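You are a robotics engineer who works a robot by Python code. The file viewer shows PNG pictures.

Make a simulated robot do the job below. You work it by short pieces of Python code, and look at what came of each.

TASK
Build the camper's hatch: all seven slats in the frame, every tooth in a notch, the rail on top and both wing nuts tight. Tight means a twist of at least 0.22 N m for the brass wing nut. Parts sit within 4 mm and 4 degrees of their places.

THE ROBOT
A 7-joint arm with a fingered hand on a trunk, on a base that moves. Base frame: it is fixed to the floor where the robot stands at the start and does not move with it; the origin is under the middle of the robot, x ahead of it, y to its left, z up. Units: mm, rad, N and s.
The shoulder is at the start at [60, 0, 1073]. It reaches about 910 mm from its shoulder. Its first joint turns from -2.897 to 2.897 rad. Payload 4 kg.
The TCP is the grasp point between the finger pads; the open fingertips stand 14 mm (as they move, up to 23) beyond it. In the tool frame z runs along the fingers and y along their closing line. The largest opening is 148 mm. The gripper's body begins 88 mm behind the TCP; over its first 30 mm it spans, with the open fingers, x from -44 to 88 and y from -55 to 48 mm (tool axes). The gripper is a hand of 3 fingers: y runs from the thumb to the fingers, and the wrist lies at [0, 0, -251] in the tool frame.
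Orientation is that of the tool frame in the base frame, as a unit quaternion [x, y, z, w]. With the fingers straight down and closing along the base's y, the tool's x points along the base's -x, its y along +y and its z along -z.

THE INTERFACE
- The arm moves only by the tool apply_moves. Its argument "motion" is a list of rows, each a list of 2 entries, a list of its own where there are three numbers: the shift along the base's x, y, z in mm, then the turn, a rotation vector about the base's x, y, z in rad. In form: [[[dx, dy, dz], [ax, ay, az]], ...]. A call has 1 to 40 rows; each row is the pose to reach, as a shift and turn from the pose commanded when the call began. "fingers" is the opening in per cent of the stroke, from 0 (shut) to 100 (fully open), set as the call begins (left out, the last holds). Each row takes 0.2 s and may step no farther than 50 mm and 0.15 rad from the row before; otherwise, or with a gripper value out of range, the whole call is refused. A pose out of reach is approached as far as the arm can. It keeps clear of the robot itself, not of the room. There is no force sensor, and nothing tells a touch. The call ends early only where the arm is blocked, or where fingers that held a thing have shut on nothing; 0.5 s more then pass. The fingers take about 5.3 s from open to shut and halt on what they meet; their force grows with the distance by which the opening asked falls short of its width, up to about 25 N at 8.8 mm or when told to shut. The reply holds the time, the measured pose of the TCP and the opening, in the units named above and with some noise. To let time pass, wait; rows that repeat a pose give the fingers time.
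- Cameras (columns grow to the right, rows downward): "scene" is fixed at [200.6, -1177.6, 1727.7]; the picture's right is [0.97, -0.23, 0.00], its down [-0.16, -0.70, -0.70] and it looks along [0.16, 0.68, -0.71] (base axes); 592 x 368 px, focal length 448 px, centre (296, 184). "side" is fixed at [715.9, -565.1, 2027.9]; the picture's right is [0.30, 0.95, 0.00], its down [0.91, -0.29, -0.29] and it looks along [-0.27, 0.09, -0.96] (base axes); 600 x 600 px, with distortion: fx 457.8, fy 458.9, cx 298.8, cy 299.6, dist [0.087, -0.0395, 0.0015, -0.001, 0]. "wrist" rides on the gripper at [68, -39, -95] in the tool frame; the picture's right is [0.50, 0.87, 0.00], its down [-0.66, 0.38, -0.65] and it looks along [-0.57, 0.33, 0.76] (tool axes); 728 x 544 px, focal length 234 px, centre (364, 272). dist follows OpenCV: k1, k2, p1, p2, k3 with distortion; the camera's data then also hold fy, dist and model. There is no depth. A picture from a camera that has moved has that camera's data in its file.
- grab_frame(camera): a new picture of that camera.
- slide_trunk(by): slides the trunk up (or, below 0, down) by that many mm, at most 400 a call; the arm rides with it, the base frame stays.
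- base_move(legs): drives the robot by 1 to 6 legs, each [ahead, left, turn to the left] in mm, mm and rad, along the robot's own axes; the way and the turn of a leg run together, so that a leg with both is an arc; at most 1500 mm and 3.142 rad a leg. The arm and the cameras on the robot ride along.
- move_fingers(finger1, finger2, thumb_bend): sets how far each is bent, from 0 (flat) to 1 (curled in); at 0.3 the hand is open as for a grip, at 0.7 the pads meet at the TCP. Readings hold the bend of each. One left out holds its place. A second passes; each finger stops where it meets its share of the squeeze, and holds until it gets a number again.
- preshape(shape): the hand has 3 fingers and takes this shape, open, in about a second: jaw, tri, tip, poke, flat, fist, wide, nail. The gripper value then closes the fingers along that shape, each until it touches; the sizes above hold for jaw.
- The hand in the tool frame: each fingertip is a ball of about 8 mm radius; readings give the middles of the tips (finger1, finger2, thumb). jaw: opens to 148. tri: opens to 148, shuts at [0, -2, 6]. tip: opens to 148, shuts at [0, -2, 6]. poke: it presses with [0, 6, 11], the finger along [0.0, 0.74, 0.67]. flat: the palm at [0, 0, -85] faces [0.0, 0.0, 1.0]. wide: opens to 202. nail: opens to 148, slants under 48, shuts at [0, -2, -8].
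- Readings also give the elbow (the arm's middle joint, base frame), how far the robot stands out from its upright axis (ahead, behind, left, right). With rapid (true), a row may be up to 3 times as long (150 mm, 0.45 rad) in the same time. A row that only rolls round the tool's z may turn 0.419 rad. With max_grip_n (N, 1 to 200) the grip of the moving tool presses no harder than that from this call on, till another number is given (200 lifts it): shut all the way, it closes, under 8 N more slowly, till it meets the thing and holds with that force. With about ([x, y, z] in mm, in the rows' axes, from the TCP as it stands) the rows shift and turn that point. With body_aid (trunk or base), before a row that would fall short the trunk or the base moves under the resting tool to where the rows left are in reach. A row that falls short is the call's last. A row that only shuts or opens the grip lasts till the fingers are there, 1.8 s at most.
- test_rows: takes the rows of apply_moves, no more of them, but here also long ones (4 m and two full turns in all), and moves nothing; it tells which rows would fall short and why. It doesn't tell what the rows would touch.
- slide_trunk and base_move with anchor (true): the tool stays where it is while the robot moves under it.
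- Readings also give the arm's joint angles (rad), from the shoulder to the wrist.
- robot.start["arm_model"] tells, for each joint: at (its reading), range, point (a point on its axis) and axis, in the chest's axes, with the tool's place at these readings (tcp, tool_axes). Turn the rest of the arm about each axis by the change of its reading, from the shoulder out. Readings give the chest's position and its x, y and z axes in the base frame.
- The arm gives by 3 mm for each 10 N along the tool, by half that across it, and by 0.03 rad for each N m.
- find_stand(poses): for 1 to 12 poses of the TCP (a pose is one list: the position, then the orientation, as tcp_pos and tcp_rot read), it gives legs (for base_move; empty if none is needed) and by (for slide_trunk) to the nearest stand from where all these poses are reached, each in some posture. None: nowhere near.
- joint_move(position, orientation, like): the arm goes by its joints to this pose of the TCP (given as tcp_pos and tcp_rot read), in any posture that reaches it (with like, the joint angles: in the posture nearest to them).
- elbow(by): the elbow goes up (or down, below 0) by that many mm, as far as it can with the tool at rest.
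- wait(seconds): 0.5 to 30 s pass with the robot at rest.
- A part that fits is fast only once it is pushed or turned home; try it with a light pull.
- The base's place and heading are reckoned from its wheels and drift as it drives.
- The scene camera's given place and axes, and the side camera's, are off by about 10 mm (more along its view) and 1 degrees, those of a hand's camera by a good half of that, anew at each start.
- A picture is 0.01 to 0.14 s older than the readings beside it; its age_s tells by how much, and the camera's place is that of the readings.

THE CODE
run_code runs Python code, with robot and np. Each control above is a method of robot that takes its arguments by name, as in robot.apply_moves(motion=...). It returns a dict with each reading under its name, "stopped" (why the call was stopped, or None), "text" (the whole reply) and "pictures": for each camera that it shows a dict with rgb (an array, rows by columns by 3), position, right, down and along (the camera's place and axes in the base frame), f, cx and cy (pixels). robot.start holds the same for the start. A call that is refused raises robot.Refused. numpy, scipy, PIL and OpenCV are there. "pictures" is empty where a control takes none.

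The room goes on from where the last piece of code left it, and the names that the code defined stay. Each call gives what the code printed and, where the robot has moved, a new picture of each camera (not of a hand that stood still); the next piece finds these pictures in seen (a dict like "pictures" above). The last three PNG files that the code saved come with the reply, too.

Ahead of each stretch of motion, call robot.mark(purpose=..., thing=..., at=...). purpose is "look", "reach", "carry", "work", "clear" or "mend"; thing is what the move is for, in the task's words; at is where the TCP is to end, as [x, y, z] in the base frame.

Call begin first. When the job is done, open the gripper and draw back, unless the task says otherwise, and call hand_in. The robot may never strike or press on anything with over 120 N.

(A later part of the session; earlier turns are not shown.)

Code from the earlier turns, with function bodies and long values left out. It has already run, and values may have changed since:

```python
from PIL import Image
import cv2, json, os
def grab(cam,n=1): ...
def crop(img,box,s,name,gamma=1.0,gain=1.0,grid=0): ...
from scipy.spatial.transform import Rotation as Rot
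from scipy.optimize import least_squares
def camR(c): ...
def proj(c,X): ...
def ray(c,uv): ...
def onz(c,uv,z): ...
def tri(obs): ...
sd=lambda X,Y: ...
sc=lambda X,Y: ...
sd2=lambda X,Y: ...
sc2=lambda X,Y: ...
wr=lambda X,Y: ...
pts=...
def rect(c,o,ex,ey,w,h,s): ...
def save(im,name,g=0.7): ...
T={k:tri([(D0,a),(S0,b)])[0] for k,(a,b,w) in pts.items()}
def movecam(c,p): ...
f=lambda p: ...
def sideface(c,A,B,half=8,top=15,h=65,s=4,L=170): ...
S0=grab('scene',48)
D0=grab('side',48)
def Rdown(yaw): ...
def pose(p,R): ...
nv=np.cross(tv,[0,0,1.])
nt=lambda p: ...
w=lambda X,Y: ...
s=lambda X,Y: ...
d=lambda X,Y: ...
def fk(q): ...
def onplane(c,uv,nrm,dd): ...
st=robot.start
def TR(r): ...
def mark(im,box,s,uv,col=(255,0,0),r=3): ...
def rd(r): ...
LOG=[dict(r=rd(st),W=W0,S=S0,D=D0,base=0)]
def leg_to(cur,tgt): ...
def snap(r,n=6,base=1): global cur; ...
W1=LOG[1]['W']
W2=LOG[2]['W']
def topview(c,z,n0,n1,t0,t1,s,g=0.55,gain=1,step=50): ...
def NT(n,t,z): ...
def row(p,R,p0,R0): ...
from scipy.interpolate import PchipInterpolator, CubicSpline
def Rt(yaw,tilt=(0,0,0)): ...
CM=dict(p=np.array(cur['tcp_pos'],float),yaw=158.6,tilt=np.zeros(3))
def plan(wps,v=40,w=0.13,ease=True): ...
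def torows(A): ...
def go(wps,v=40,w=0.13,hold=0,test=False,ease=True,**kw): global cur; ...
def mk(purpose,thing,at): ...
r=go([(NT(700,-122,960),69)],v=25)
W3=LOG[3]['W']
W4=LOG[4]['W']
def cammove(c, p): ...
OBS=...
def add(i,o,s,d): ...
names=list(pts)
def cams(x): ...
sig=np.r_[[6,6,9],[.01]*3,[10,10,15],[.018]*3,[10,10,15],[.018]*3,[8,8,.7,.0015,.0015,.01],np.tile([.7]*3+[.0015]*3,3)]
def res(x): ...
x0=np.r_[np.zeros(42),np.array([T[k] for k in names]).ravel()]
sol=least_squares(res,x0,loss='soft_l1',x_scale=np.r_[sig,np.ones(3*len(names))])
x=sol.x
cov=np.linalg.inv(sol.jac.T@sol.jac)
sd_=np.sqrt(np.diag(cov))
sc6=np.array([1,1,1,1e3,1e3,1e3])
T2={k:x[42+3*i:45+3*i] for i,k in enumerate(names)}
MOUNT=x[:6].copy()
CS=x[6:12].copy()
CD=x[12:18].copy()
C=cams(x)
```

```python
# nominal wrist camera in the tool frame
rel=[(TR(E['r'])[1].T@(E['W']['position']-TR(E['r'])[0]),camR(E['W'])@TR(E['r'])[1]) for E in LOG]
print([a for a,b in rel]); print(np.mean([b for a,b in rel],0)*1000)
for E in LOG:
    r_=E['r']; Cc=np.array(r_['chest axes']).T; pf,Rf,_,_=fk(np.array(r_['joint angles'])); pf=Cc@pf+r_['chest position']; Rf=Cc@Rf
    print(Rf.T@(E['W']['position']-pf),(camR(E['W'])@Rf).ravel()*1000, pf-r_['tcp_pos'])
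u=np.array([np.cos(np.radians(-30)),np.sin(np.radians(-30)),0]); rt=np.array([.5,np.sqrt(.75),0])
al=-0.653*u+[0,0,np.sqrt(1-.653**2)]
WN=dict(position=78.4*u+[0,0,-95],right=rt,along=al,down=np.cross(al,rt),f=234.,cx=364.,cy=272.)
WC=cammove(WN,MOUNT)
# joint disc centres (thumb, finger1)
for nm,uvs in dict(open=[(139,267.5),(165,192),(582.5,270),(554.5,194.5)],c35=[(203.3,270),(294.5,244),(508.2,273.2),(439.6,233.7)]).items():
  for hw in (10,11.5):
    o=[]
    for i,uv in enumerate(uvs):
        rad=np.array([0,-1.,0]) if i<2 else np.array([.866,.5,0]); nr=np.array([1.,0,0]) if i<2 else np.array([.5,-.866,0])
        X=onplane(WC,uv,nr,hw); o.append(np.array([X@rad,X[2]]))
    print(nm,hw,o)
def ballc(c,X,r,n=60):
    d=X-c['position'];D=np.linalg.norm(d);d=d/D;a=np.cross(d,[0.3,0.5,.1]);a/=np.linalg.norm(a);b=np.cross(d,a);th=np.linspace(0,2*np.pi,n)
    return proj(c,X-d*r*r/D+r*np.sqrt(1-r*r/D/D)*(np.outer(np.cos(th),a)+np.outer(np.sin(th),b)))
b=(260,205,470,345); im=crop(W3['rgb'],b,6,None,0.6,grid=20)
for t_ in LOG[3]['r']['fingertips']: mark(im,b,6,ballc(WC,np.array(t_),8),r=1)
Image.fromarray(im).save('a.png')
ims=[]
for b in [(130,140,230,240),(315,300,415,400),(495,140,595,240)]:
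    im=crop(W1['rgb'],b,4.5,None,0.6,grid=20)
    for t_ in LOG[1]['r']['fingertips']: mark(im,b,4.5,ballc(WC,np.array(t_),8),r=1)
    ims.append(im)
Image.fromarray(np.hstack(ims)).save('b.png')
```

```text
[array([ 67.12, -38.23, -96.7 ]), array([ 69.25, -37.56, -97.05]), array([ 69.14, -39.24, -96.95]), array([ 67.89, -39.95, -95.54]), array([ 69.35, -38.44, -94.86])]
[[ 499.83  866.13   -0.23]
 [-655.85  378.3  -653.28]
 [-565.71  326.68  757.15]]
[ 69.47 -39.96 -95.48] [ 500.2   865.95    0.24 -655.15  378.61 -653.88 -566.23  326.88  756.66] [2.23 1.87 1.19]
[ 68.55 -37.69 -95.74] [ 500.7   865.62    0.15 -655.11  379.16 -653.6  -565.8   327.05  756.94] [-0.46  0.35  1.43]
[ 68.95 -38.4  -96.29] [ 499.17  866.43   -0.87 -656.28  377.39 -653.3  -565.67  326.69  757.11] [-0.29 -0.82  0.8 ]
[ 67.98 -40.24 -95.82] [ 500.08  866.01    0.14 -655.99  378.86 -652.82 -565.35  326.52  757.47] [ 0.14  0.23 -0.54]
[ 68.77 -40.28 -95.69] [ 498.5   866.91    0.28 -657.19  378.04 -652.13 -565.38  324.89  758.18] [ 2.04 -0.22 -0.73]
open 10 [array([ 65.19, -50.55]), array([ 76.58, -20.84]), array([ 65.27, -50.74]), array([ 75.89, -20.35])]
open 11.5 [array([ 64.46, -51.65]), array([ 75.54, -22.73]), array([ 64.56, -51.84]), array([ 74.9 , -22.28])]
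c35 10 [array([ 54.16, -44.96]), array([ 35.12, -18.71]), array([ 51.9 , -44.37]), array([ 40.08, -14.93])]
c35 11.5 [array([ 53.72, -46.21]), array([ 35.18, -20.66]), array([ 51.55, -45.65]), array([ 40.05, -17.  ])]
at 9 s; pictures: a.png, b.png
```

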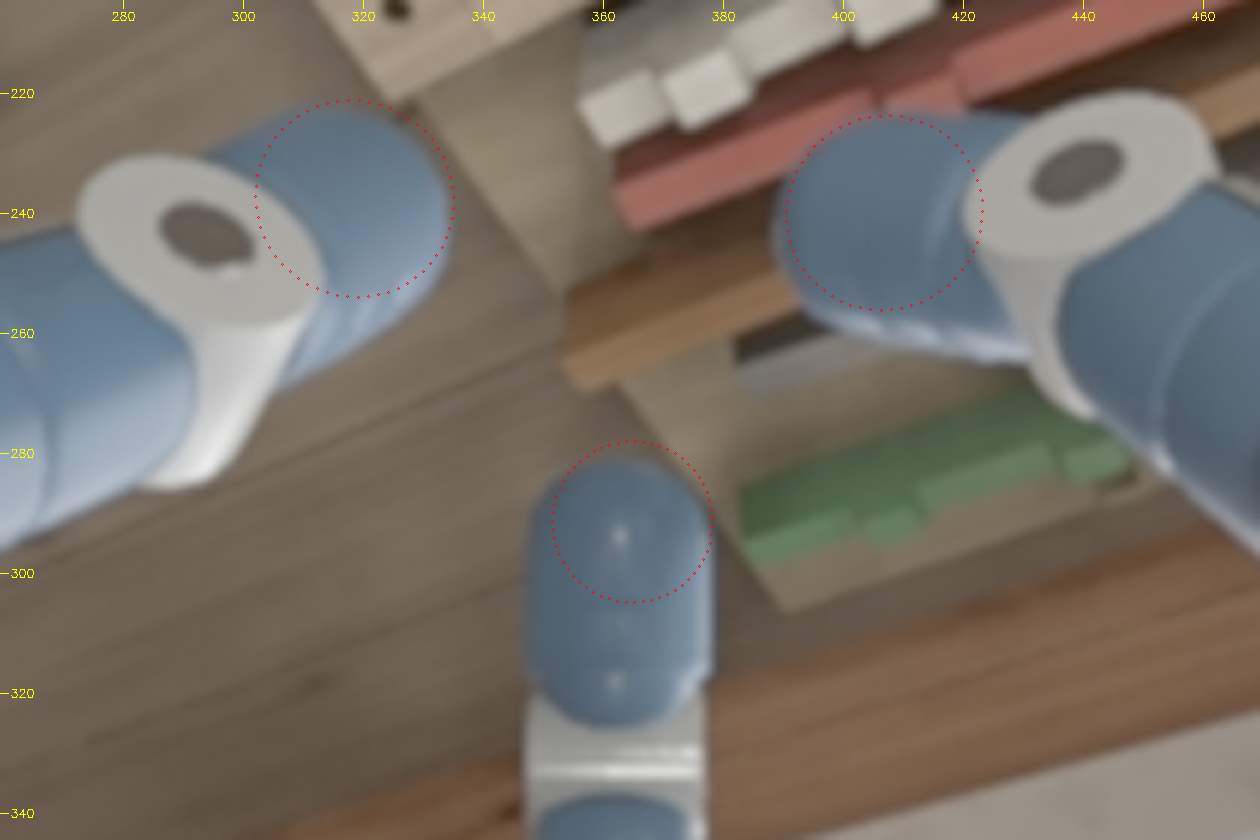

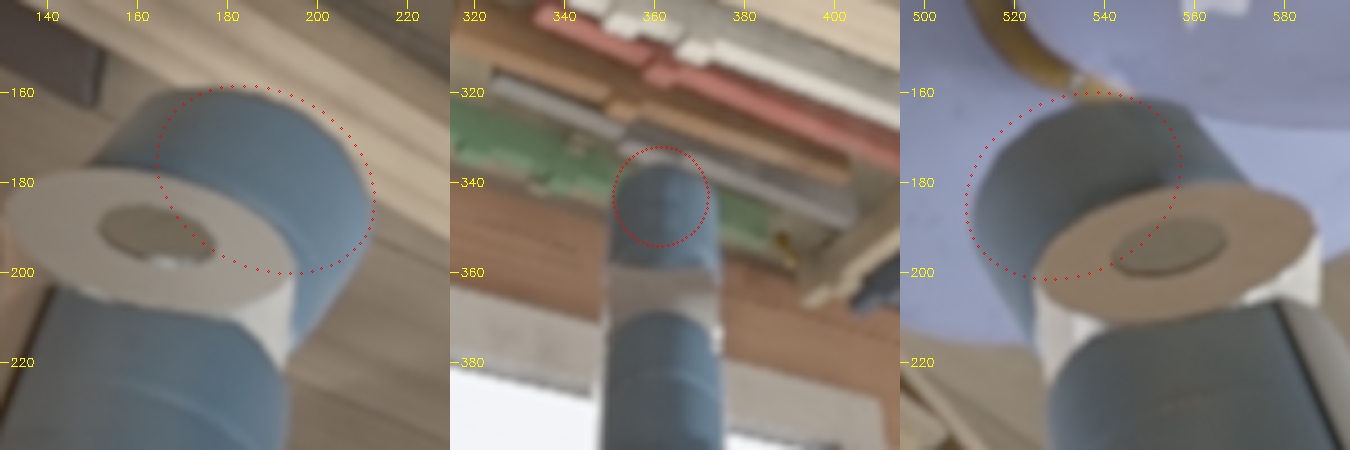

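```python
WN['position']=np.array([68.2,-39.4,-95.4])
def toolpose(E):
    r_=E['r']; p1,R1=TR(r_); Cc=np.array(r_['chest axes']).T; pf,Rf,_,_=fk(np.array(r_['joint angles'])); p2=Cc@pf+r_['chest position']; R2=Cc@Rf
    R3=camR(E['W']).T@camR(WN); R=Rot.from_matrix([R1,R2,R3]).mean(weights=[1,1,1.5]).as_matrix(); p3=E['W']['position']-R@WN['position']
    return (p1+p2+1.5*p3)/3.5,R
def wcam(E,m=None,dp=np.zeros(6)):
    if 'tp' not in E: E['tp']=toolpose(E)
    p,R=E['tp']; p=p+dp[:3]; R=Rot.from_rotvec(dp[3:]).as_matrix()@R
    c=cammove(WN,MOUNT if m is None else m); q=dict(c); q['position']=p+R@c['position']
    for k in('right','down','along'): q[k]=R@c[k]
    q['rgb']=E['W']['rgb']; return q
RAD=np.array([[.866,.5,0],[-.866,.5,0],[0,-1.,0]])
def fingerpts(tips):
    out=[]
    for i,t_ in enumerate(np.array(tips)):
        r=t_@RAD[i]; k=(r-25)/57
        mid=((54 if i==2 else 52)+12*k,-45-5*k); dis=((35+41*k,-18-2*k) if i==2 else (40+36*k,-15-5*k))
        out.append([RAD[i]*36+[0,0,-95],RAD[i]*mid[0]+[0,0,mid[1]],RAD[i]*dis[0]+[0,0,dis[1]],t_])
    return out
def capsmask(c,chains,shape):
    m=np.zeros(shape,np.uint8)
    for ch,rs in chains:
        for j in range(len(ch)-1):
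            for a in np.linspace(0,1,12):
                X=ch[j]*(1-a)+ch[j+1]*a; rr=rs[j]*(1-a)+rs[j+1]*a
                if (X-c['position'])@c['along']>rr*1.05:
                    cv2.fillConvexPoly(m,np.clip(ballc(c,X,rr,20),-5000,5000).astype(np.int32),1)
    return m
def robotmask(E,kind,c):
    F=fingerpts(E['r']['fingertips']); rs=[16,17,14.5,10.5]
    if kind=='W':
        m=capsmask(cammove(WN,MOUNT),[(f,rs) for f in F],(544,728)); m[495:]=1; m[300:,70:245]=1; m[300:,475:645]=1; return m
    if 'tp' not in E: E['tp']=toolpose(E)
    p,R=E['tp']; Tf=lambda L:[p+R@np.array(x,float) for x in L]
    sh=np.array(E['r']['chest position'])+60*np.array(E['r']['chest axes'][0])
    ch=[(Tf(f),rs) for f in F]+[(Tf([[0,0,-110],[0,0,-170],[0,0,-251]]),[62,55,60]),(Tf([[30,-17,-130],[75,-43,-110]]),[25,32]),(Tf([[0,0,-251]])+[np.array(E['r']['elbow']),sh],[65,75,75])]
    return capsmask(c,ch,c['rgb'].shape[:2])
SL=['brown','blue','pine','red','grey','green','white']
# joints between the layers, in frame coordinates: (centre, width) parameter names
PAR={}; SIG={}
def par(k,v,s): PAR[k]=np.array(v,float); SIG[k]=np.ones_like(PAR[k])*s
JN=dict(sill=[(99,20)],brown=[(-29.5,20)],blue=[(74,65)],pine=[(-54,20),(103,20)],red=[(-64,20)],grey=[(29,45)],green=[(-98.5,20),(-29.5,20)],white=[(69,20),(118,20)])
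for k,v in JN.items(): par('j_'+k,np.ravel(v),2)
ORD=['sill']+SL+['rail']; FLIP=dict(grey=1,white=1,rail=1)
par('L',[304],4); par('th',[16],1); par('tooth',[8,9,2.5],1); par('zmat',[832],5)
for n_ in SL+['rail']:
    A,B=(T2[n_+'A'],T2[n_+'B']) if n_!='rail' else (T2['railholeA'],T2['railholeB'])
    if n_ in FLIP: A,B=B,A
    par('p_'+n_,[*((A+B)/2)[:2],np.arctan2(*(B-A)[1::-1])],1); SIG['p_'+n_]=np.array([5,5,.02]); par('h_'+n_,[(A+B)[2]/2-832],3)
par('rail',[183,22.5],2)
A,B=T2['studA'],T2['studB']; par('p_frame',[*((A+B)/2)[:2],np.arctan2(*(B-A)[1::-1])],1); SIG['p_frame']=np.array([5,5,.02])
# cheek inner, groove bottom, outer, half groove, half width, sill top, post top, sill bottom
par('frame',[138,154,183,10,22.5,868,1117,830],[3,3,3,1.5,2,6,6,5])
def Rz(a): c,s=np.cos(a),np.sin(a); return np.array([[c,-s,0],[s,c,0],[0,0,1.]])
def boxes(n,P):
    th=P['th'][0]/2; tH,nH,cl=P['tooth']
    if n=='frame':
        a,b,c,g,hw,zs,zt,zb=P['frame']; B=[[-c,c,-hw,hw,zb,zs]]
        for cc,ww in P['j_sill'].reshape(-1,2): B.append([cc-ww/2,cc+ww/2,-th,th,zs,zs+tH])
        B+=[[b,c,-hw,hw,zs,zt],[a,b,g,hw,zs,zt],[a,b,-hw,-g,zs,zt],[-c,-b,-hw,hw,zs,zt],[-b,-a,g,hw,zs,zt],[-b,-a,-hw,-g,zs,zt]]
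        return np.array(B)
    L=P['L'][0]/2; h=P['h_'+n][0]; B=[]
    if n=='rail': L,th=P['rail']
    else:
        for cc,ww in P['j_'+n].reshape(-1,2): B.append([cc-ww/2,cc+ww/2,-th,th,h,h+tH])
    B.append([-L,L,-th,th,nH,h]); x0=-L
    for cc,ww in P['j_'+ORD[ORD.index(n)-1]].reshape(-1,2):
        B.append([x0,cc-ww/2-cl,-th,th,0,nH]); x0=cc+ww/2+cl
    B.append([x0,L,-th,th,0,nH]); return np.array(B)
def level(n,P): return P['frame'][5]+sum(P['h_'+k][0] for k in ORD[1:ORD.index(n)])
def objpose(n,P,i):
    E=LOG[i]; s=E.get('state',{}).get(n,'rack')
    if n=='frame': q=P['p_frame']; return np.array([q[0],q[1],0]),Rz(q[2])
    if s=='rack' or s.startswith('p_'): q=P['p_'+n if s=='rack' else s]; return np.array([q[0],q[1],P['zmat'][0]]),Rz(q[2])
    if s=='in':
        q=P['p_frame']; d=P['in_'+n]; return np.array([q[0],q[1],level(n,P)])+Rz(q[2])@[d[0],d[1],0],Rz(q[2]+d[2])
    if s.startswith('g_'):
        dp=P['d%d'%i]; p,R=E['tp']; p=p+dp[:3]; R=Rot.from_rotvec(dp[3:]).as_matrix()@R; g=P[s]
        return p+R@g[:3],R@Rot.from_rotvec(g[3:]).as_matrix()@G0[s]
    return None
G0={}
par('mount',MOUNT,1); SIG['mount']=np.array([1,1.5,1.5,.004,.004,.004]); par('cS',CS,1); par('cD',CD,1); SIG['cS']=SIG['cD']=np.array([8,8,10,.01,.01,.01])
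PRI={k:v.copy() for k,v in PAR.items()}
def reg(i,sg=(.45,.45,.45,.0007,.0007,.0007)):
    k='d%d'%i
    if 'tp' not in LOG[i]: LOG[i]['tp']=toolpose(LOG[i])
    if k not in PAR: PAR[k]=np.zeros(6); PRI[k]=np.zeros(6); SIG[k]=np.array(sg)
reg(0,(8,8,.5,.001,.001,.01)); PAR['d0'][:2]=[-4.5,-2.9]
for i in range(len(LOG)): reg(i)
def getcam(v,P):
    k,i=v
    return wcam(LOG[i],P['mount'],P['d%d'%i]) if k=='W' else cammove(LOG[i][k],P['c'+k])
OBJ=SL+['rail','frame']
def samples(v,P,objs,step=4):
    c=getcam(v,P); H,Wd=c['rgb'].shape[:2]; E=LOG[v[1]]
    if 'm'+v[0] not in E: E['m'+v[0]]=robotmask(E,v[0],c)
    mask=E['m'+v[0]]; geo={n:(objpose(n,P,v[1]),boxes(n,P)) for n in OBJ}; geo={n:g for n,g in geo.items() if g[0] is not None}; out=[]
    for n in geo:
        (p,R),B=geo[n]; bi=[];fr=[];ax=[]
        for j,b in enumerate(B):
            lo,hi=b[0::2],b[1::2]
            for a in range(3):
                o=[k for k in range(3) if k!=a]
                for s1 in(0,1):
                    for s2 in(0,1):
                        m=max(2,int((hi[a]-lo[a])/step)); f=np.zeros((m,3)); f[:,a]=(np.arange(m)+.5)/m; f[:,o[0]]=s1; f[:,o[1]]=s2
                        X=lo+f*(hi-lo); cnt=0
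                        for e1 in(-.05,.05):
                            for e2 in(-.05,.05):
                                Y=X.copy(); Y[:,o[0]]+=e1; Y[:,o[1]]+=e2
                                cnt=cnt+((Y[:,None]>B[None,:,0::2])&(Y[:,None]<B[None,:,1::2])).all(2).any(1)
                        k=cnt==1; fr.append(f[k]); bi+=[j]*k.sum(); ax+=[a]*k.sum()
        fr=np.vstack(fr); bi=np.array(bi); ax=np.array(ax); X=p+(B[bi,0::2]+fr*(B[bi,1::2]-B[bi,0::2]))@R.T
        ok=(X-c['position'])@c['along']>20; uv=proj(c,X); ok&=(uv[:,0]>6)&(uv[:,0]<Wd-6)&(uv[:,1]>6)&(uv[:,1]<H-6)
        ok[ok]&=mask[uv[ok,1].astype(int),uv[ok,0].astype(int)]==0
        for n2,((p2,R2),B2) in geo.items():
            o=(X-p2)@R2; d=(c['position']-X)@R2; d=np.where(abs(d)<1e-9,1e-9,d)
            t1=(B2[None,:,0::2]+.03-o[:,None])/d[:,None]; t2=(B2[None,:,1::2]-.03-o[:,None])/d[:,None]
            tn=np.minimum(t1,t2).max(2); tf=np.maximum(t1,t2).min(2); ok&=~((tn<tf)&(tf>0)&(tn<1)).any(1)
        tg=proj(c,X+R.T[ax])-uv; ln=np.linalg.norm(tg,axis=1); tg/=ln[:,None]+1e-9
        ok&=ln*(B[bi,2*ax+1]-B[bi,2*ax])>4
        out.append(dict(n=n,bi=bi[ok],fr=fr[ok],uv=uv[ok],tg=tg[ok],ln=ln[ok]*step))
    return c,out
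from scipy.ndimage import map_coordinates,gaussian_filter
from scipy.spatial import cKDTree
def measure(v,P,objs,rng):
    c,S=samples(v,P,objs); img=c['rgb']; M=[]
    allu=np.vstack([s['uv'] for s in S]); allt=np.vstack([s['tg'] for s in S]); tree=cKDTree(allu)
    for s in S:
        if s['n'] not in objs or not len(s['uv']): continue
        uv,tg=s['uv'],s['tg']; nr=np.stack([-tg[:,1],tg[:,0]],1); off=np.arange(-rng-1,rng+1.01,.25)
        keep=np.ones(len(uv),bool)
        for j,nb in enumerate(tree.query_ball_point(uv,5)):
            dd=abs((allu[nb]-uv[j])@nr[j]); keep[j]=not ((dd>.5)&(dd<2.6)&(abs(allt[nb]@tg[j])>.9)).any()
        G=uv[:,None,None]+off[None,:,None,None]*nr[:,None,None]+np.array([-1.5,-.5,.5,1.5])[None,None,:,None]*tg[:,None,None]-.5
        pr=np.stack([map_coordinates(img[...,k],[G[...,1],G[...,0]],order=1,mode='nearest').mean(2) for k in range(3)],2)
        g=np.linalg.norm(gaussian_filter(pr,(0,2.2,0),order=(0,1,0),mode='nearest'),axis=2)*4
        pk=np.zeros_like(g); pk[:,1:-1]=g[:,1:-1]*((g[:,1:-1]>=g[:,:-2])&(g[:,1:-1]>=g[:,2:])); pk[:,abs(off)>rng]=0
        j=np.clip((pk*np.exp(-.5*(off/(.7*rng))**2)).argmax(1),1,len(off)-2); I=np.arange(len(j)); a,b,cc=g[I,j-1],g[I,j],g[I,j+1]
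        o=off[j]+.25*np.clip(.5*(a-cc)/(a-2*b+cc-1e-9),-1,1); keep&=pk[I,j]>2.5
        wt=np.minimum(1,b/10)*np.sqrt(np.minimum(1,s['ln']/4))
        M.append(dict(v=v,n=s['n'],bi=s['bi'][keep],fr=s['fr'][keep],nr=nr[keep],m=(uv+o[:,None]*nr)[keep],w=wt[keep]))
    return M
def fit(views,objs,keys,rngs=(3,2,1.5),extra=None,verbose=True):
    sz=[len(PAR[k]) for k in keys]; sg=np.concatenate([SIG[k] for k in keys]); pri=np.concatenate([PRI[k] for k in keys])
    def unp(x):
        P=dict(PAR); P.update(zip(keys,np.split(pri+x*sg,np.cumsum(sz)[:-1]))); return P
    x=(np.concatenate([PAR[k] for k in keys])-pri)/sg
    for rg in rngs:
        P=unp(x); M=[m for v in views for m in measure(v,P,objs,rg) if len(m['bi'])]
        def f(x):
            P=unp(x); cs={v:getcam(v,P) for v in views}; bx={n:boxes(n,P) for n in objs}; o=[]
            for m in M:
                p,R=objpose(m['n'],P,m['v'][1]); B=bx[m['n']][m['bi']]
                e=((proj(cs[m['v']],p+(B[:,0::2]+m['fr']*(B[:,1::2]-B[:,0::2]))@R.T)-m['m'])*m['nr']).sum(1)
                k=.2*rg; o.append(np.sign(e)*k*np.sqrt(np.log1p((e/k)**2))*m['w']/.6)
            if extra: o.append(extra(P))
            return np.concatenate(o+[x])
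        so=least_squares(f,x,max_nfev=12,diff_step=None); x=so.x
    PAR.update(unp(x)); sdv=np.split(np.sqrt(np.diag(np.linalg.inv(so.jac.T@so.jac)))*sg,np.cumsum(sz)[:-1])
    if verbose:
        print('n',len(so.fun)-len(x),'rms px',so.fun[:-len(x)].std()*.6)
        for k,s in zip(keys,sdv):
            u=np.where(SIG[k]<.2,1000,1); print(k,PAR[k]*u,'+-',s*u)
def overlay(v,box,s,name,g=0.55,objs=None):
    c,S=samples(v,PAR,OBJ,step=2); im=crop(c['rgb'],box,s,None,g,grid=20)
    for q in S:
        if objs is None or q['n'] in objs:
            for u_ in q['uv']: cv2.circle(im,(int((u_[0]-box[0])*s),int((u_[1]-box[1])*s)),1,(255,0,0),-1)
    if name: Image.fromarray(im).save(name)
    return im
import time; t0=time.time()
V=[('W',i) for i in range(5)]+[('S',0),('D',0)]
fit(V,OBJ,list(PAR),rngs=(4,3,2,1.5)); print(time.time()-t0)
overlay(('W',3),(0,0,728,400),2,'a.png'); overlay(('S',0),(210,135,350,368),5,'b.png'); overlay(('W',2),(0,30,360,330),4,'c.png')
```

```text
n 10355 rms px 0.11635723496821229
j_sill [100.47  19.06] +- [0.47 0.84]
j_brown [-29.55  18.53] +- [0.54 0.97]
j_blue [74.65 65.16] +- [0.66 1.09]
j_pine [-54.86  19.31 104.71  19.47] +- [0.41 0.64 0.66 1.11]
j_red [-64.77  18.61] +- [0.41 0.56]
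j_grey [30.68 44.57] +- [0.47 0.76]
j_green [-99.55  18.78 -29.36  19.45] +- [0.65 1.04 1.09 1.62]
j_white [ 69.44  19.31 119.26  19.17] +- [0.49 0.75 0.66 1.02]
L [306.22] +- [0.58]
th [15.36] +- [0.05]
tooth [9.02 9.71 3.69] +- [0.16 0.27 0.43]
zmat [831.93] +- [1.41]
p_brown [ 659.73 -389.18 1190.44] +- [0.66 0.72 2.05]
h_brown [38.87] +- [0.24]
p_blue [ 785.8  -126.74 -358.94] +- [1.11 1.13 2.1 ]
h_blue [30.81] +- [0.19]
p_pine [ 761.46 -175.66 -359.99] +- [1.03 1.05 2.1 ]
h_pine [36.93] +- [0.31]
p_red [ 642.39 -337.67 1132.89] +- [0.71 0.78 2.03]
h_red [33.08] +- [0.24]
p_grey [  714.59  -363.48 -2019.89] +- [0.76 0.87 2.15]
h_grey [34.86] +- [0.23]
p_green [ 769.74 -421.82 1167.02] +- [0.74 0.85 2.21]
h_green [29.01] +- [0.23]
p_white [  606.46  -315.43 -1941.52] +- [0.72 0.76 2.05]
h_white [39.86] +- [0.27]
p_rail [  555.98  -316.57 -1942.46] +- [0.7  0.69 1.97]
h_rail [21.05] +- [0.27]
rail [185.06  22.76] +- [0.36 0.07]
p_frame [ 266.68 -705.67 1083.97] +- [0.52 0.52 1.93]
frame [ 140.25  154.47  179.52    7.59   22.53  864.74 1118.61  832.73] +- [0.25 0.5  0.3  0.07 0.06 1.42 1.31 1.44]
mount [ 0.31 -1.11  3.14 -6.5   3.41 -1.95] +- [0.68 1.   1.11 0.53 1.3  1.51]
cS [-10.49  -1.87  -8.28  -9.9    3.71  17.13] +- [1.55 1.53 2.08 1.12 1.58 1.7 ]
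cD [-5.61  0.54 -1.73  4.43 -0.6   8.76] +- [2.02 1.75 1.94 1.4  1.69 1.83]
d0 [-1.23  0.04 -0.14  0.06  0.45 -4.14] +- [0.82 0.92 0.39 0.9  0.76 0.95]
d1 [ 0.03 -0.38 -0.15 -0.08  0.09  0.01] +- [0.33 0.35 0.3  0.55 0.53 0.48]
d2 [ 0.13  0.25 -0.03  0.3  -0.29  0.21] +- [0.33 0.35 0.34 0.55 0.52 0.48]
d3 [-0.18  0.33  0.2  -0.47  0.24 -0.18] +- [0.3  0.32 0.26 0.58 0.53 0.45]
d4 [ 0.02 -0.17  0.08  0.31 -0.23 -0.02] +- [0.37 0.38 0.35 0.6  0.62 0.45]
21.02730417251587
at 9 s; pictures: a.png, b.png, c.png
```

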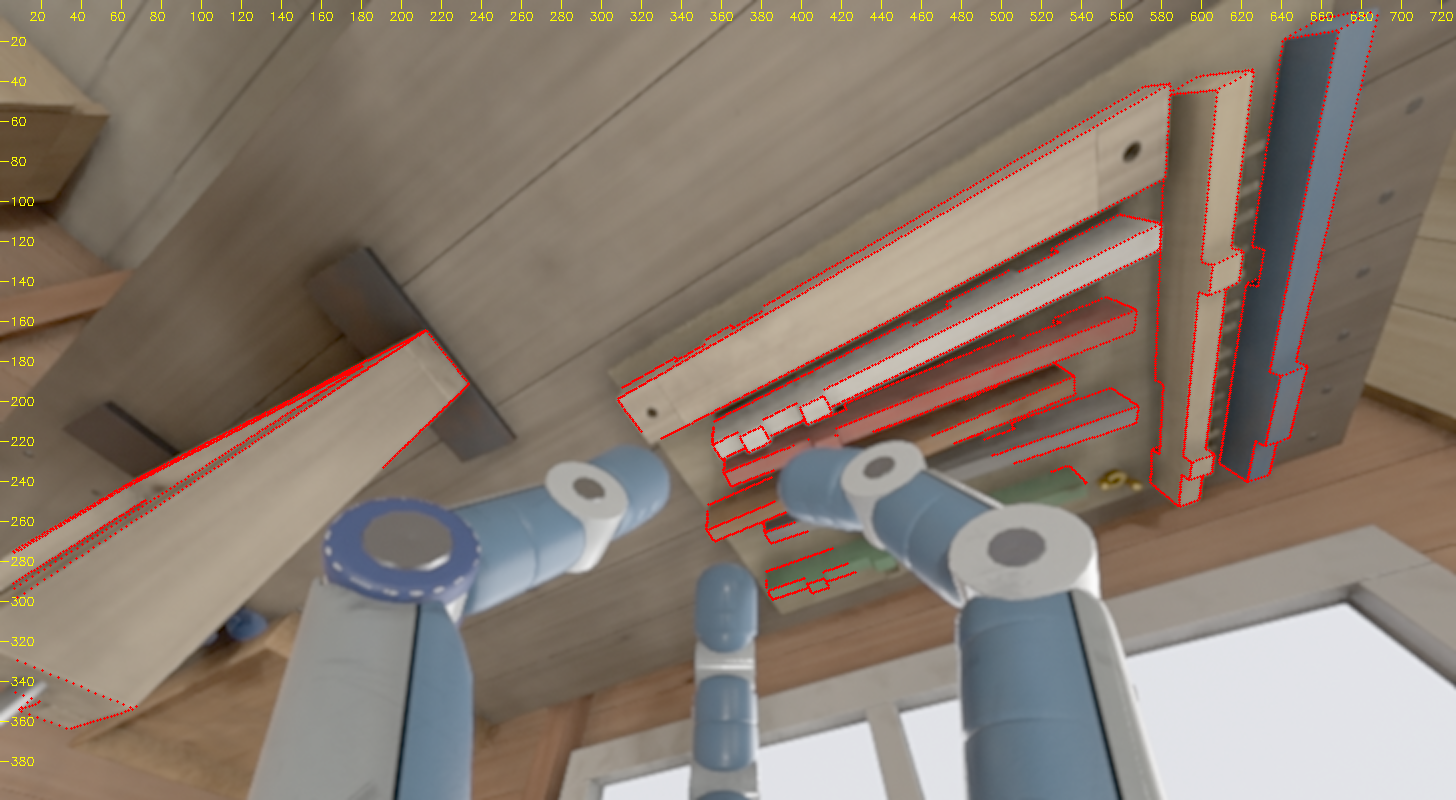

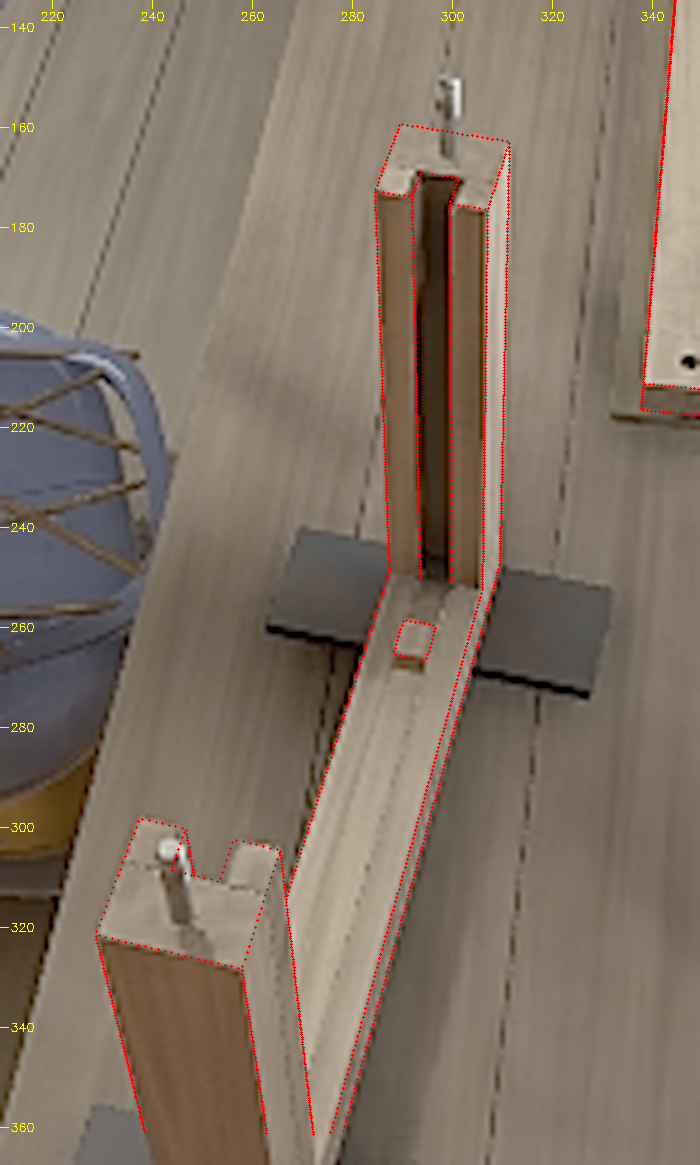

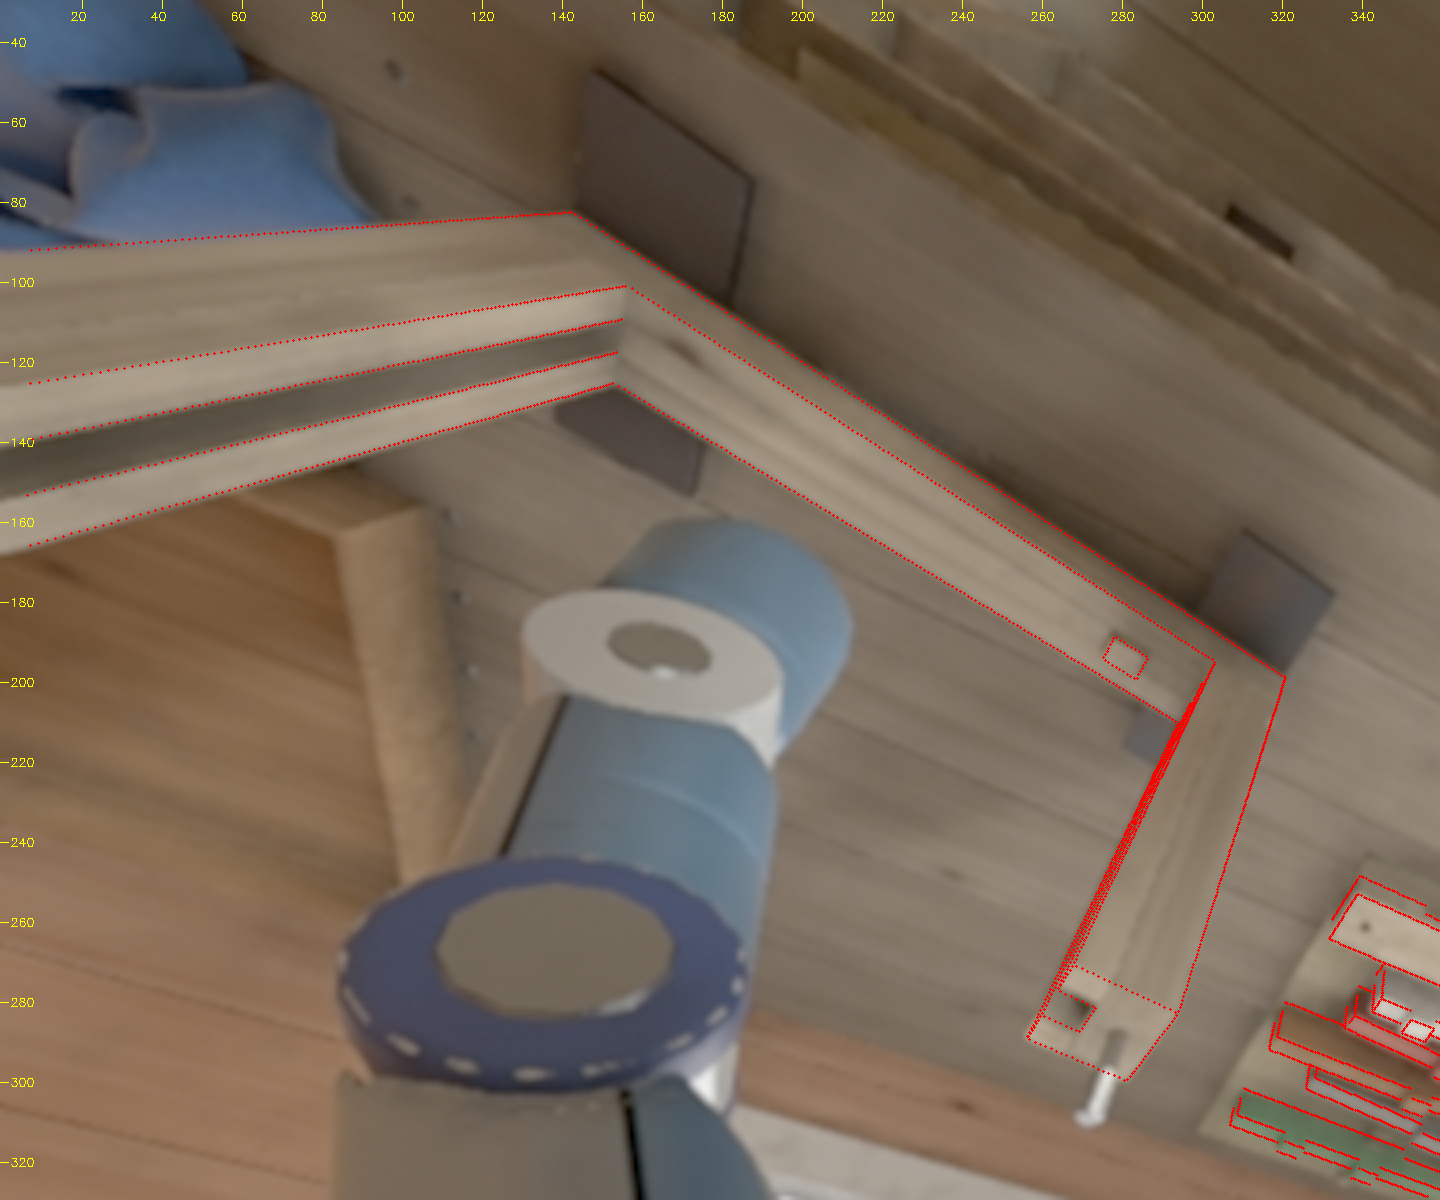

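```python
a=crop(S0['rgb'],(222,290,274,336),11,None,0.7); b=crop(S0['rgb'],(272,146,324,192),11,None,0.7)
Image.fromarray(np.hstack([a,b])).save('a.png')
a=crop(W1['rgb'],(230,300,290,360),10,None,0.7); b=crop(W2['rgb'],(245,258,305,318),10,None,0.6)
Image.fromarray(np.hstack([a,b])).save('b.png')
overlay(('W',4),(220,0,728,360),3,'c.png',0.5)
```

```text
at 9 s; pictures: a.png, b.png, c.png
```

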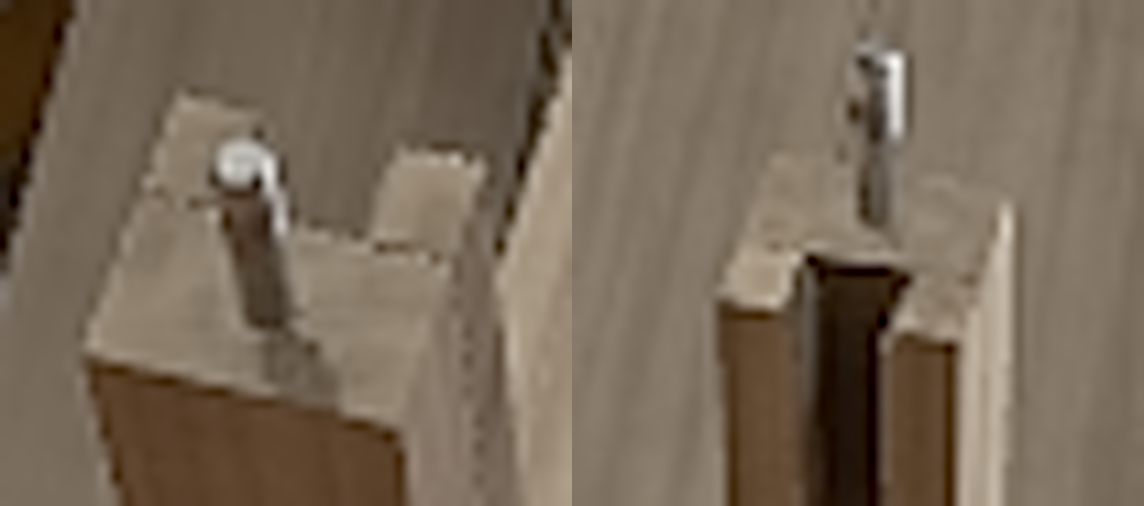

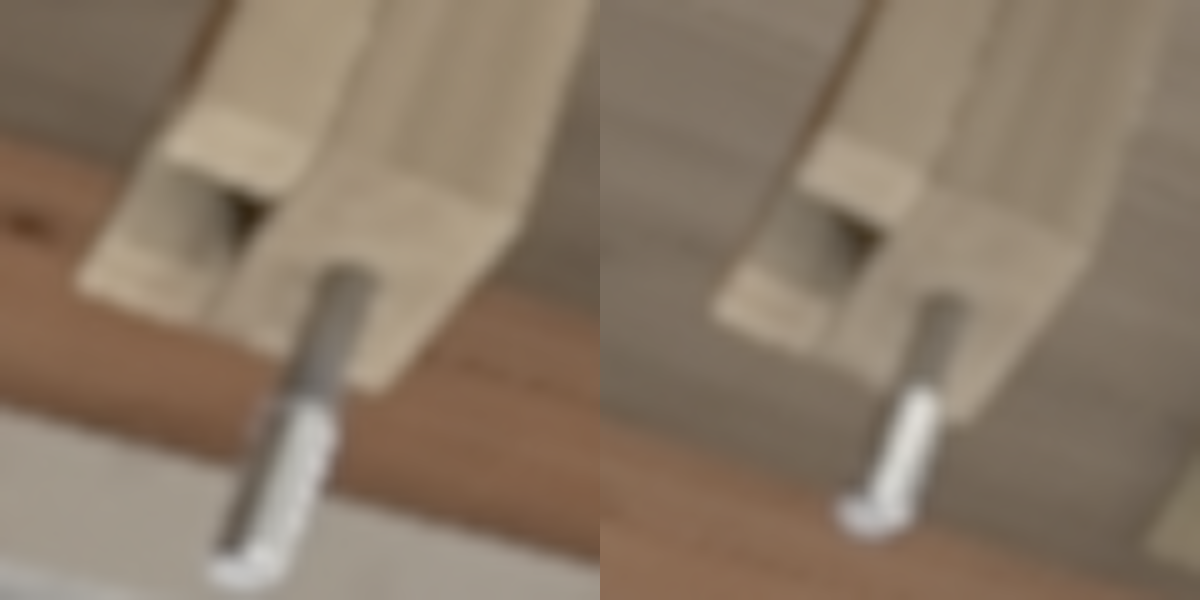

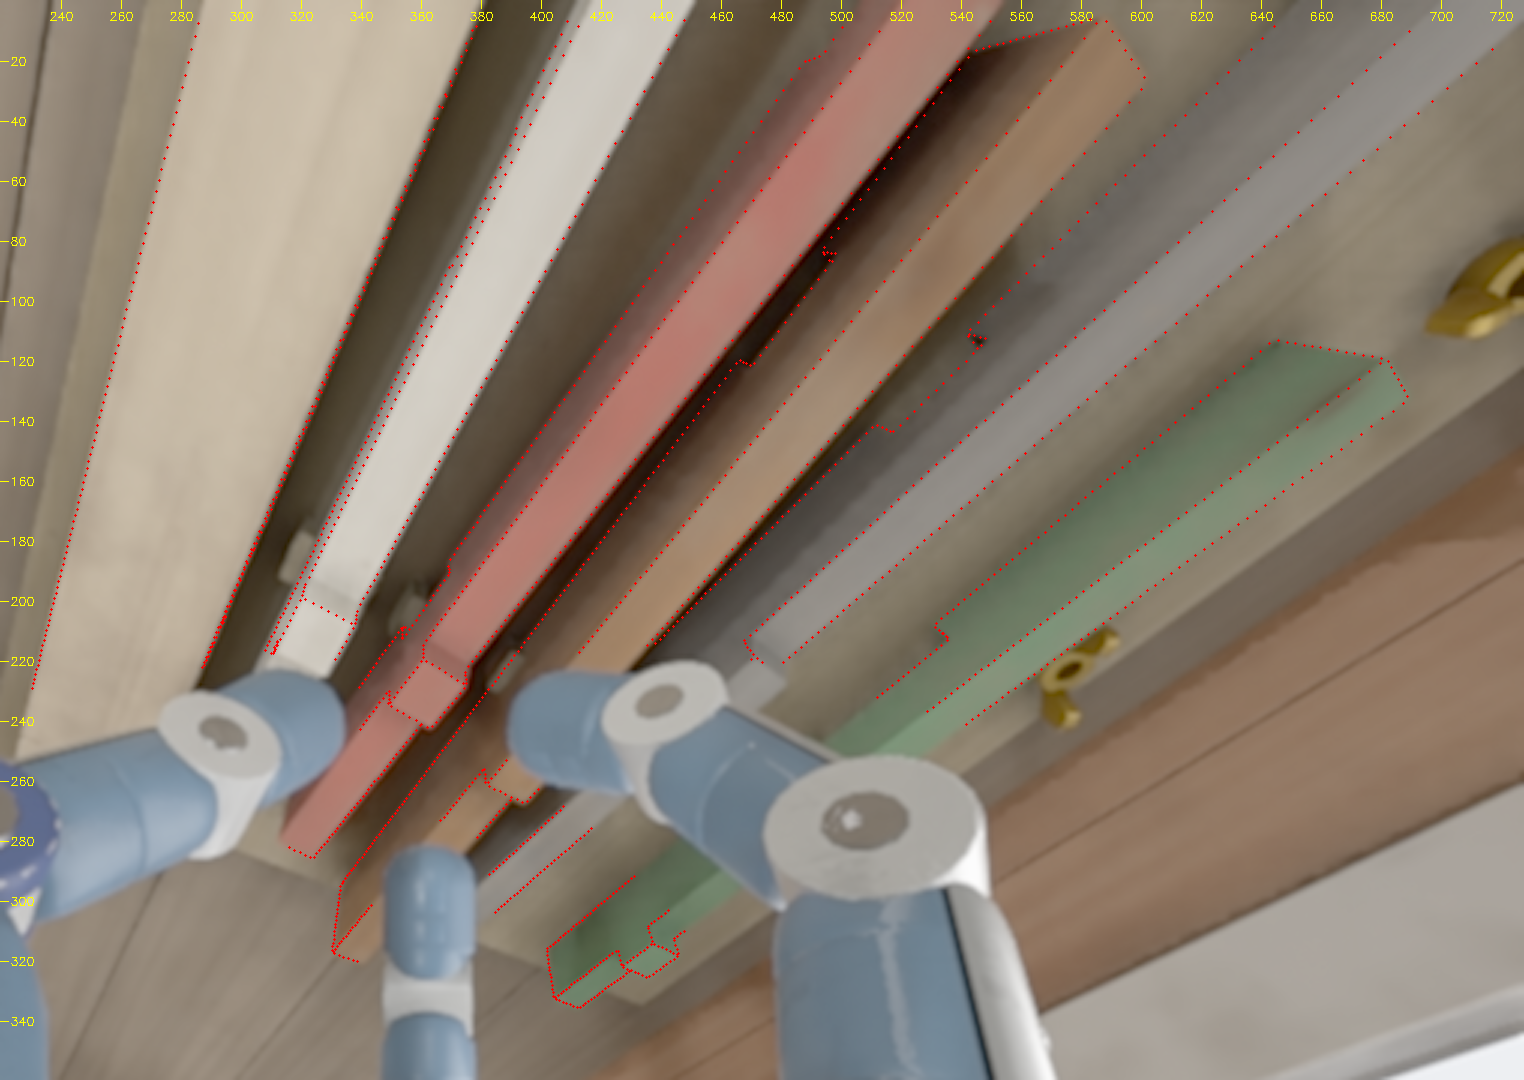

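```python
def measure(v,P,objs,rng):
    c,S=samples(v,P,objs); img=(c['rgb']/255)**2.2; M=[]
    allu=np.vstack([s['uv'] for s in S]); allt=np.vstack([s['tg'] for s in S]); tree=cKDTree(allu)
    for s in S:
        if s['n'] not in objs or not len(s['uv']): continue
        uv,tg=s['uv'],s['tg']; nr=np.stack([-tg[:,1],tg[:,0]],1); off=np.arange(-rng-1.5,rng+1.51,.25)
        keep=np.ones(len(uv),bool)
        for j,nb in enumerate(tree.query_ball_point(uv,5)):
            dd=abs((allu[nb]-uv[j])@nr[j]); keep[j]=not ((dd>.5)&(dd<2.6)&(abs(allt[nb]@tg[j])>.9)).any()
        G=uv[:,None,None]+off[None,:,None,None]*nr[:,None,None]+np.array([-1.5,-.5,.5,1.5])[None,None,:,None]*tg[:,None,None]-.5
        pr=np.stack([map_coordinates(img[...,k],[G[...,1],G[...,0]],order=1,mode='nearest').mean(2) for k in range(3)],2)
        pr=pr*(255/2.2)*(pr.mean(1,keepdims=True)+1e-3)**(1/2.2-1)
        g=np.linalg.norm(gaussian_filter(pr,(0,2.2,0),order=(0,1,0),mode='nearest'),axis=2)*4
        pk=np.zeros_like(g); pk[:,1:-1]=g[:,1:-1]*((g[:,1:-1]>=g[:,:-2])&(g[:,1:-1]>=g[:,2:])); pk[:,abs(off)>rng]=0
        j=np.clip((pk*np.exp(-.5*(off/(.7*rng))**2)).argmax(1),1,len(off)-2); I=np.arange(len(j)); a,b,cc=g[I,j-1],g[I,j],g[I,j+1]
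        o=off[j]+.25*np.clip(.5*(a-cc)/(a-2*b+cc-1e-9),-1,1); keep&=pk[I,j]>2.5
        wt=np.minimum(1,b/10)*np.sqrt(np.minimum(1,s['ln']/4))
        M.append(dict(v=v,n=s['n'],bi=s['bi'][keep],fr=s['fr'][keep],nr=nr[keep],m=(uv+o[:,None]*nr)[keep],w=wt[keep]))
    return M
def newpar(k,v,s): par(k,v,s); PRI[k]=PAR[k].copy()
newpar('mouth',[9.3,155.5],1.5); newpar('railstep',[140,10.5],[8,2])
_boxes=boxes
def boxes(n,P):
    if n=='frame':
        th=P['th'][0]/2; tH=P['tooth'][0]; a,b,c,g,hw,zs,zt,zb=P['frame']; B=[[-c,c,-hw,hw,zb,zs]]; cc,ww=P['j_sill']; B.append([cc-ww/2,cc+ww/2,-th,th,zs,zs+tH])
        for g,b,z0,z1 in((g,b,zs,zt-8),(*P['mouth'],zt-8,zt)):
            B+=[[b,c,-hw,hw,z0,z1],[a,b,g,hw,z0,z1],[a,b,-hw,-g,z0,z1],[-c,-b,-hw,hw,z0,z1],[-b,-a,g,hw,z0,z1],[-b,-a,-hw,-g,z0,z1]]
        return np.array(B)
    return _boxes(n,P)
fit(V,OBJ,[k for k in PAR if k!='railstep'],rngs=(2,1.5))
def sdist(X,n,i):
    p,R=objpose(n,PAR,i); B=boxes(n,PAR); o=(np.atleast_2d(X)-p)@R
    d=np.maximum(B[None,:,0::2]-o[:,None],o[:,None]-B[None,:,1::2])
    return (np.linalg.norm(np.maximum(d,0),axis=2)+np.minimum(d.max(2),0)).min(1)
def clear(p,R,r,objs,i):
    F=fingerpts(RAD*r+[0,0,6]); o={}
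    for n in objs:
        o[n]=[]
        for f in F:
            a=np.linspace(0,1,15)[:,None]; X=np.vstack([f[3]*(1-a)+f[2]*a,f[2]*(1-a)+f[1]*a]); rr=np.r_[8+a[:,0],9+a[:,0]]
            o[n].append(round(float((sdist(p+X@R.T,n,i)-rr).min()),1))
    return o
pb,Rb=objpose('brown',PAR,4); yb=np.degrees(PAR['p_brown'][2])
for s_ in (-20,0,20):
  for dep in (8,10):
    for r_ in (21,23):
        p=pb+Rb@[s_,-r_/4,PAR['h_brown'][0]-dep+6]; print(s_,dep,r_,clear(p,Rt(yb),r_,['red','brown','grey'],4))
```

```text
n 10292 rms px 0.09464716548936504
j_sill [100.64  19.09] +- [0.46 0.82]
j_brown [-29.56  18.45] +- [0.61 1.13]
j_blue [74.33 64.64] +- [0.61 1.02]
j_pine [-54.98  18.75 104.5   18.93] +- [0.42 0.68 0.64 1.05]
j_red [-64.9   18.04] +- [0.4  0.48]
j_grey [30.57 44.58] +- [0.5  0.77]
j_green [-99.48  18.7  -29.45  19.45] +- [0.65 1.06 1.14 1.66]
j_white [ 69.51  18.44 119.41  18.25] +- [0.46 0.68 0.61 0.94]
L [306.12] +- [0.56]
th [14.75] +- [0.05]
tooth [ 8.95 10.14  3.81] +- [0.16 0.29 0.48]
zmat [831.89] +- [1.41]
p_brown [ 659.77 -388.74 1190.42] +- [0.66 0.72 2.02]
h_brown [39.12] +- [0.27]
p_blue [ 785.36 -126.94 -358.27] +- [1.11 1.12 2.08]
h_blue [31.52] +- [0.2]
p_pine [ 761.01 -175.74 -359.64] +- [1.03 1.04 2.07]
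h_pine [37.47] +- [0.32]
p_red [ 642.52 -337.39 1133.14] +- [0.7  0.77 2.  ]
h_red [32.99] +- [0.24]
p_grey [  714.61  -363.48 -2018.62] +- [0.76 0.87 2.12]
h_grey [35.05] +- [0.27]
p_green [ 769.54 -421.47 1167.6 ] +- [0.73 0.84 2.2 ]
h_green [29.41] +- [0.24]
p_white [  606.69  -315.19 -1941.54] +- [0.71 0.75 2.01]
h_white [39.3] +- [0.24]
p_rail [  555.83  -316.4  -1941.88] +- [0.69 0.69 1.96]
h_rail [21.16] +- [0.26]
rail [184.65  22.33] +- [0.36 0.07]
p_frame [ 266.73 -705.62 1084.  ] +- [0.51 0.51 1.92]
frame [ 140.27  154.    179.46    7.98   22.32  864.63 1118.46  833.71] +- [0.25 3.   0.3  0.07 0.05 1.41 1.31 1.43]
mount [ 0.46 -1.21  3.07 -6.76  3.5  -2.15] +- [0.68 0.99 1.1  0.52 1.29 1.5 ]
cS [-10.95  -0.6   -7.1   -8.72   4.14  16.84] +- [1.53 1.5  2.04 1.08 1.57 1.69]
cD [-5.47  0.26 -1.3   4.32 -0.71  8.37] +- [1.98 1.69 1.92 1.35 1.66 1.83]
d0 [-1.22 -0.28 -0.22  0.14  0.42 -3.7 ] +- [0.81 0.91 0.38 0.9  0.76 0.91]
d1 [-0.01 -0.4  -0.15 -0.25 -0.01  0.11] +- [0.33 0.35 0.29 0.54 0.52 0.47]
d2 [ 0.12  0.29  0.07  0.38 -0.24  0.17] +- [0.33 0.35 0.33 0.54 0.51 0.47]
d3 [-0.17  0.26  0.15 -0.31  0.17  0.03] +- [0.3  0.31 0.25 0.57 0.52 0.43]
d4 [ 0.06 -0.13  0.1   0.27 -0.14 -0.31] +- [0.37 0.37 0.35 0.6  0.62 0.44]
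mouth [  9.98 155.2 ] +- [0.33 0.48]
-20 8 21 {'red': [37.8, 39.9, 0.8], 'brown': [0.4, 0.4, 0.4], 'grey': [1.4, 1.7, 37.5]}
-20 8 23 {'red': [39.2, 41.5, -0.2], 'brown': [1.9, 1.9, 1.9], 'grey': [0.4, 0.5, 39.0]}
-20 10 21 {'red': [37.8, 39.9, -0.1], 'brown': [0.4, 0.4, 0.4], 'grey': [0.6, 0.8, 37.5]}
-20 10 23 {'red': [39.2, 41.5, -1.0], 'brown': [1.9, 1.9, 1.9], 'grey': [-0.4, -0.4, 39.0]}
0 8 21 {'red': [36.7, 38.8, 3.9], 'brown': [0.4, 0.4, 0.4], 'grey': [2.6, 2.9, 38.8]}
0 8 23 {'red': [38.1, 40.4, 2.7], 'brown': [1.9, 1.9, 1.9], 'grey': [1.6, 1.7, 40.3]}
0 10 21 {'red': [36.7, 38.8, 3.0], 'brown': [0.4, 0.4, 0.4], 'grey': [1.9, 2.0, 38.8]}
0 10 23 {'red': [38.1, 40.4, 1.8], 'brown': [1.9, 1.9, 1.9], 'grey': [0.9, 0.8, 40.3]}
20 8 21 {'red': [35.5, 37.6, 2.8], 'brown': [0.4, 0.4, 0.4], 'grey': [7.2, 0.3, 40.2]}
20 8 23 {'red': [36.9, 39.2, 1.7], 'brown': [1.9, 1.9, 1.9], 'grey': [6.1, -0.6, 41.7]}
20 10 21 {'red': [35.5, 37.6, 1.9], 'brown': [0.4, 0.4, 0.4], 'grey': [6.5, -0.3, 40.2]}
20 10 23 {'red': [36.9, 39.2, 0.8], 'brown': [1.9, 1.9, 1.9], 'grey': [5.4, -1.1, 41.7]}
at 9 s; pictures: none, as the robot has not moved
```

```python
def decomp(R,yaw0):
    z=R[:,2]; a=np.cross([0,0,-1.],z); s=np.linalg.norm(a); tilt=a/max(s,1e-12)*np.arctan2(s,-z[2])
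    R2=Rot.from_rotvec(-tilt).as_matrix()@R; y=np.degrees(np.arctan2(R2[1,0],R2[0,0])); return yaw0+(y-yaw0+180)%360-180,tilt
STATE={}
def look(r,n=6):
    E=snap(r,n); E['state']=dict(STATE); E['cm']={k:np.copy(v) for k,v in CM.items()}; i=len(LOG)-1; reg(i); return i
def tp(i):
    dp=PAR['d%d'%i]; p,R=LOG[i]['tp']; return p+dp[:3],Rot.from_rotvec(dp[3:]).as_matrix()@R
def rebase(i):
    p,R=tp(i); y,t=decomp(R,CM['yaw']); print('rebase',p-CM['p'],round(y-CM['yaw'],2),1000*(t-CM['tilt'])); CM.update(p=p.copy(),yaw=y,tilt=t)
def grasp_pose(n,s=0,dep=9,off=5.4,turn=False):
    pb,Rb=objpose(n,PAR,0); return pb+Rb@[s,off if turn else -off,PAR['h_'+n][0]-dep+6],np.degrees(PAR['p_'+n][2])+(180 if turn else 0)
rebase(4)
g,yb=grasp_pose('brown')
mk('reach','brown slat',g)
r=go([(g+[0,0,55]-8*nv,yb,(0,0,0)),(g+[0,0,28],yb,(0,0,0))],v=22,fingers=20); i=look(r)
V.append(('W',i)); fit([('W',3),('W',4),('W',i)],OBJ,['d%d'%i]+['p_'+n for n in SL],rngs=(4,2,1.5))
p,R=tp(i); print(nt(p-g),decomp(R,yb),yb)
```

```text
rebase [-1.01 -0.97  2.28] 0.18 [-4.52 -1.19 -0.  ]
t 11.2 nt [ 760.93 -127.29  894.6 ] err [ 1.41  1.64 -1.4 ] rot err mrad [ 6.09  1.71 -6.65] open 28.8 tips [[19.0, 11.4, 5.1], [-18.9, 11.4, 6.4], [0.1, -21.6, 5.0]] q [-0.239, 1.159, -0.443, 0.909, 0.449, 1.157, -0.127] elbow [ 452.68  -99.18 1245.1 ] chest z 1141.9 ["joints allow a turn about the tool's z of: [3.316, -3.142]"]
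n 3302 rms px 0.1267171779615389
d5 [-0.89  0.48  0.58 -0.13  0.46  0.23] +- [0.07 0.13 0.05 0.41 0.33 0.16]
p_brown [ 659.79 -388.73 1190.25] +- [0.06 0.1  0.45]
p_blue [ 785.36 -126.94 -358.29] +- [0.17 0.09 0.77]
p_pine [ 761.   -175.74 -359.63] +- [0.18 0.1  0.82]
p_red [ 642.47 -337.41 1132.86] +- [0.09 0.19 0.59]
p_grey [  714.66  -363.46 -2018.47] +- [0.1  0.17 0.61]
p_green [ 769.48 -421.49 1167.91] +- [0.1  0.12 0.8 ]
p_white [  606.74  -315.17 -1941.32] +- [0.07 0.15 0.54]
[-0.73  0.94 27.5 ] (np.float64(67.8285533918509), array([0.01, 0.  , 0.  ])) 68.20598028553049
at 11 s; pictures: scene, wrist, side
```

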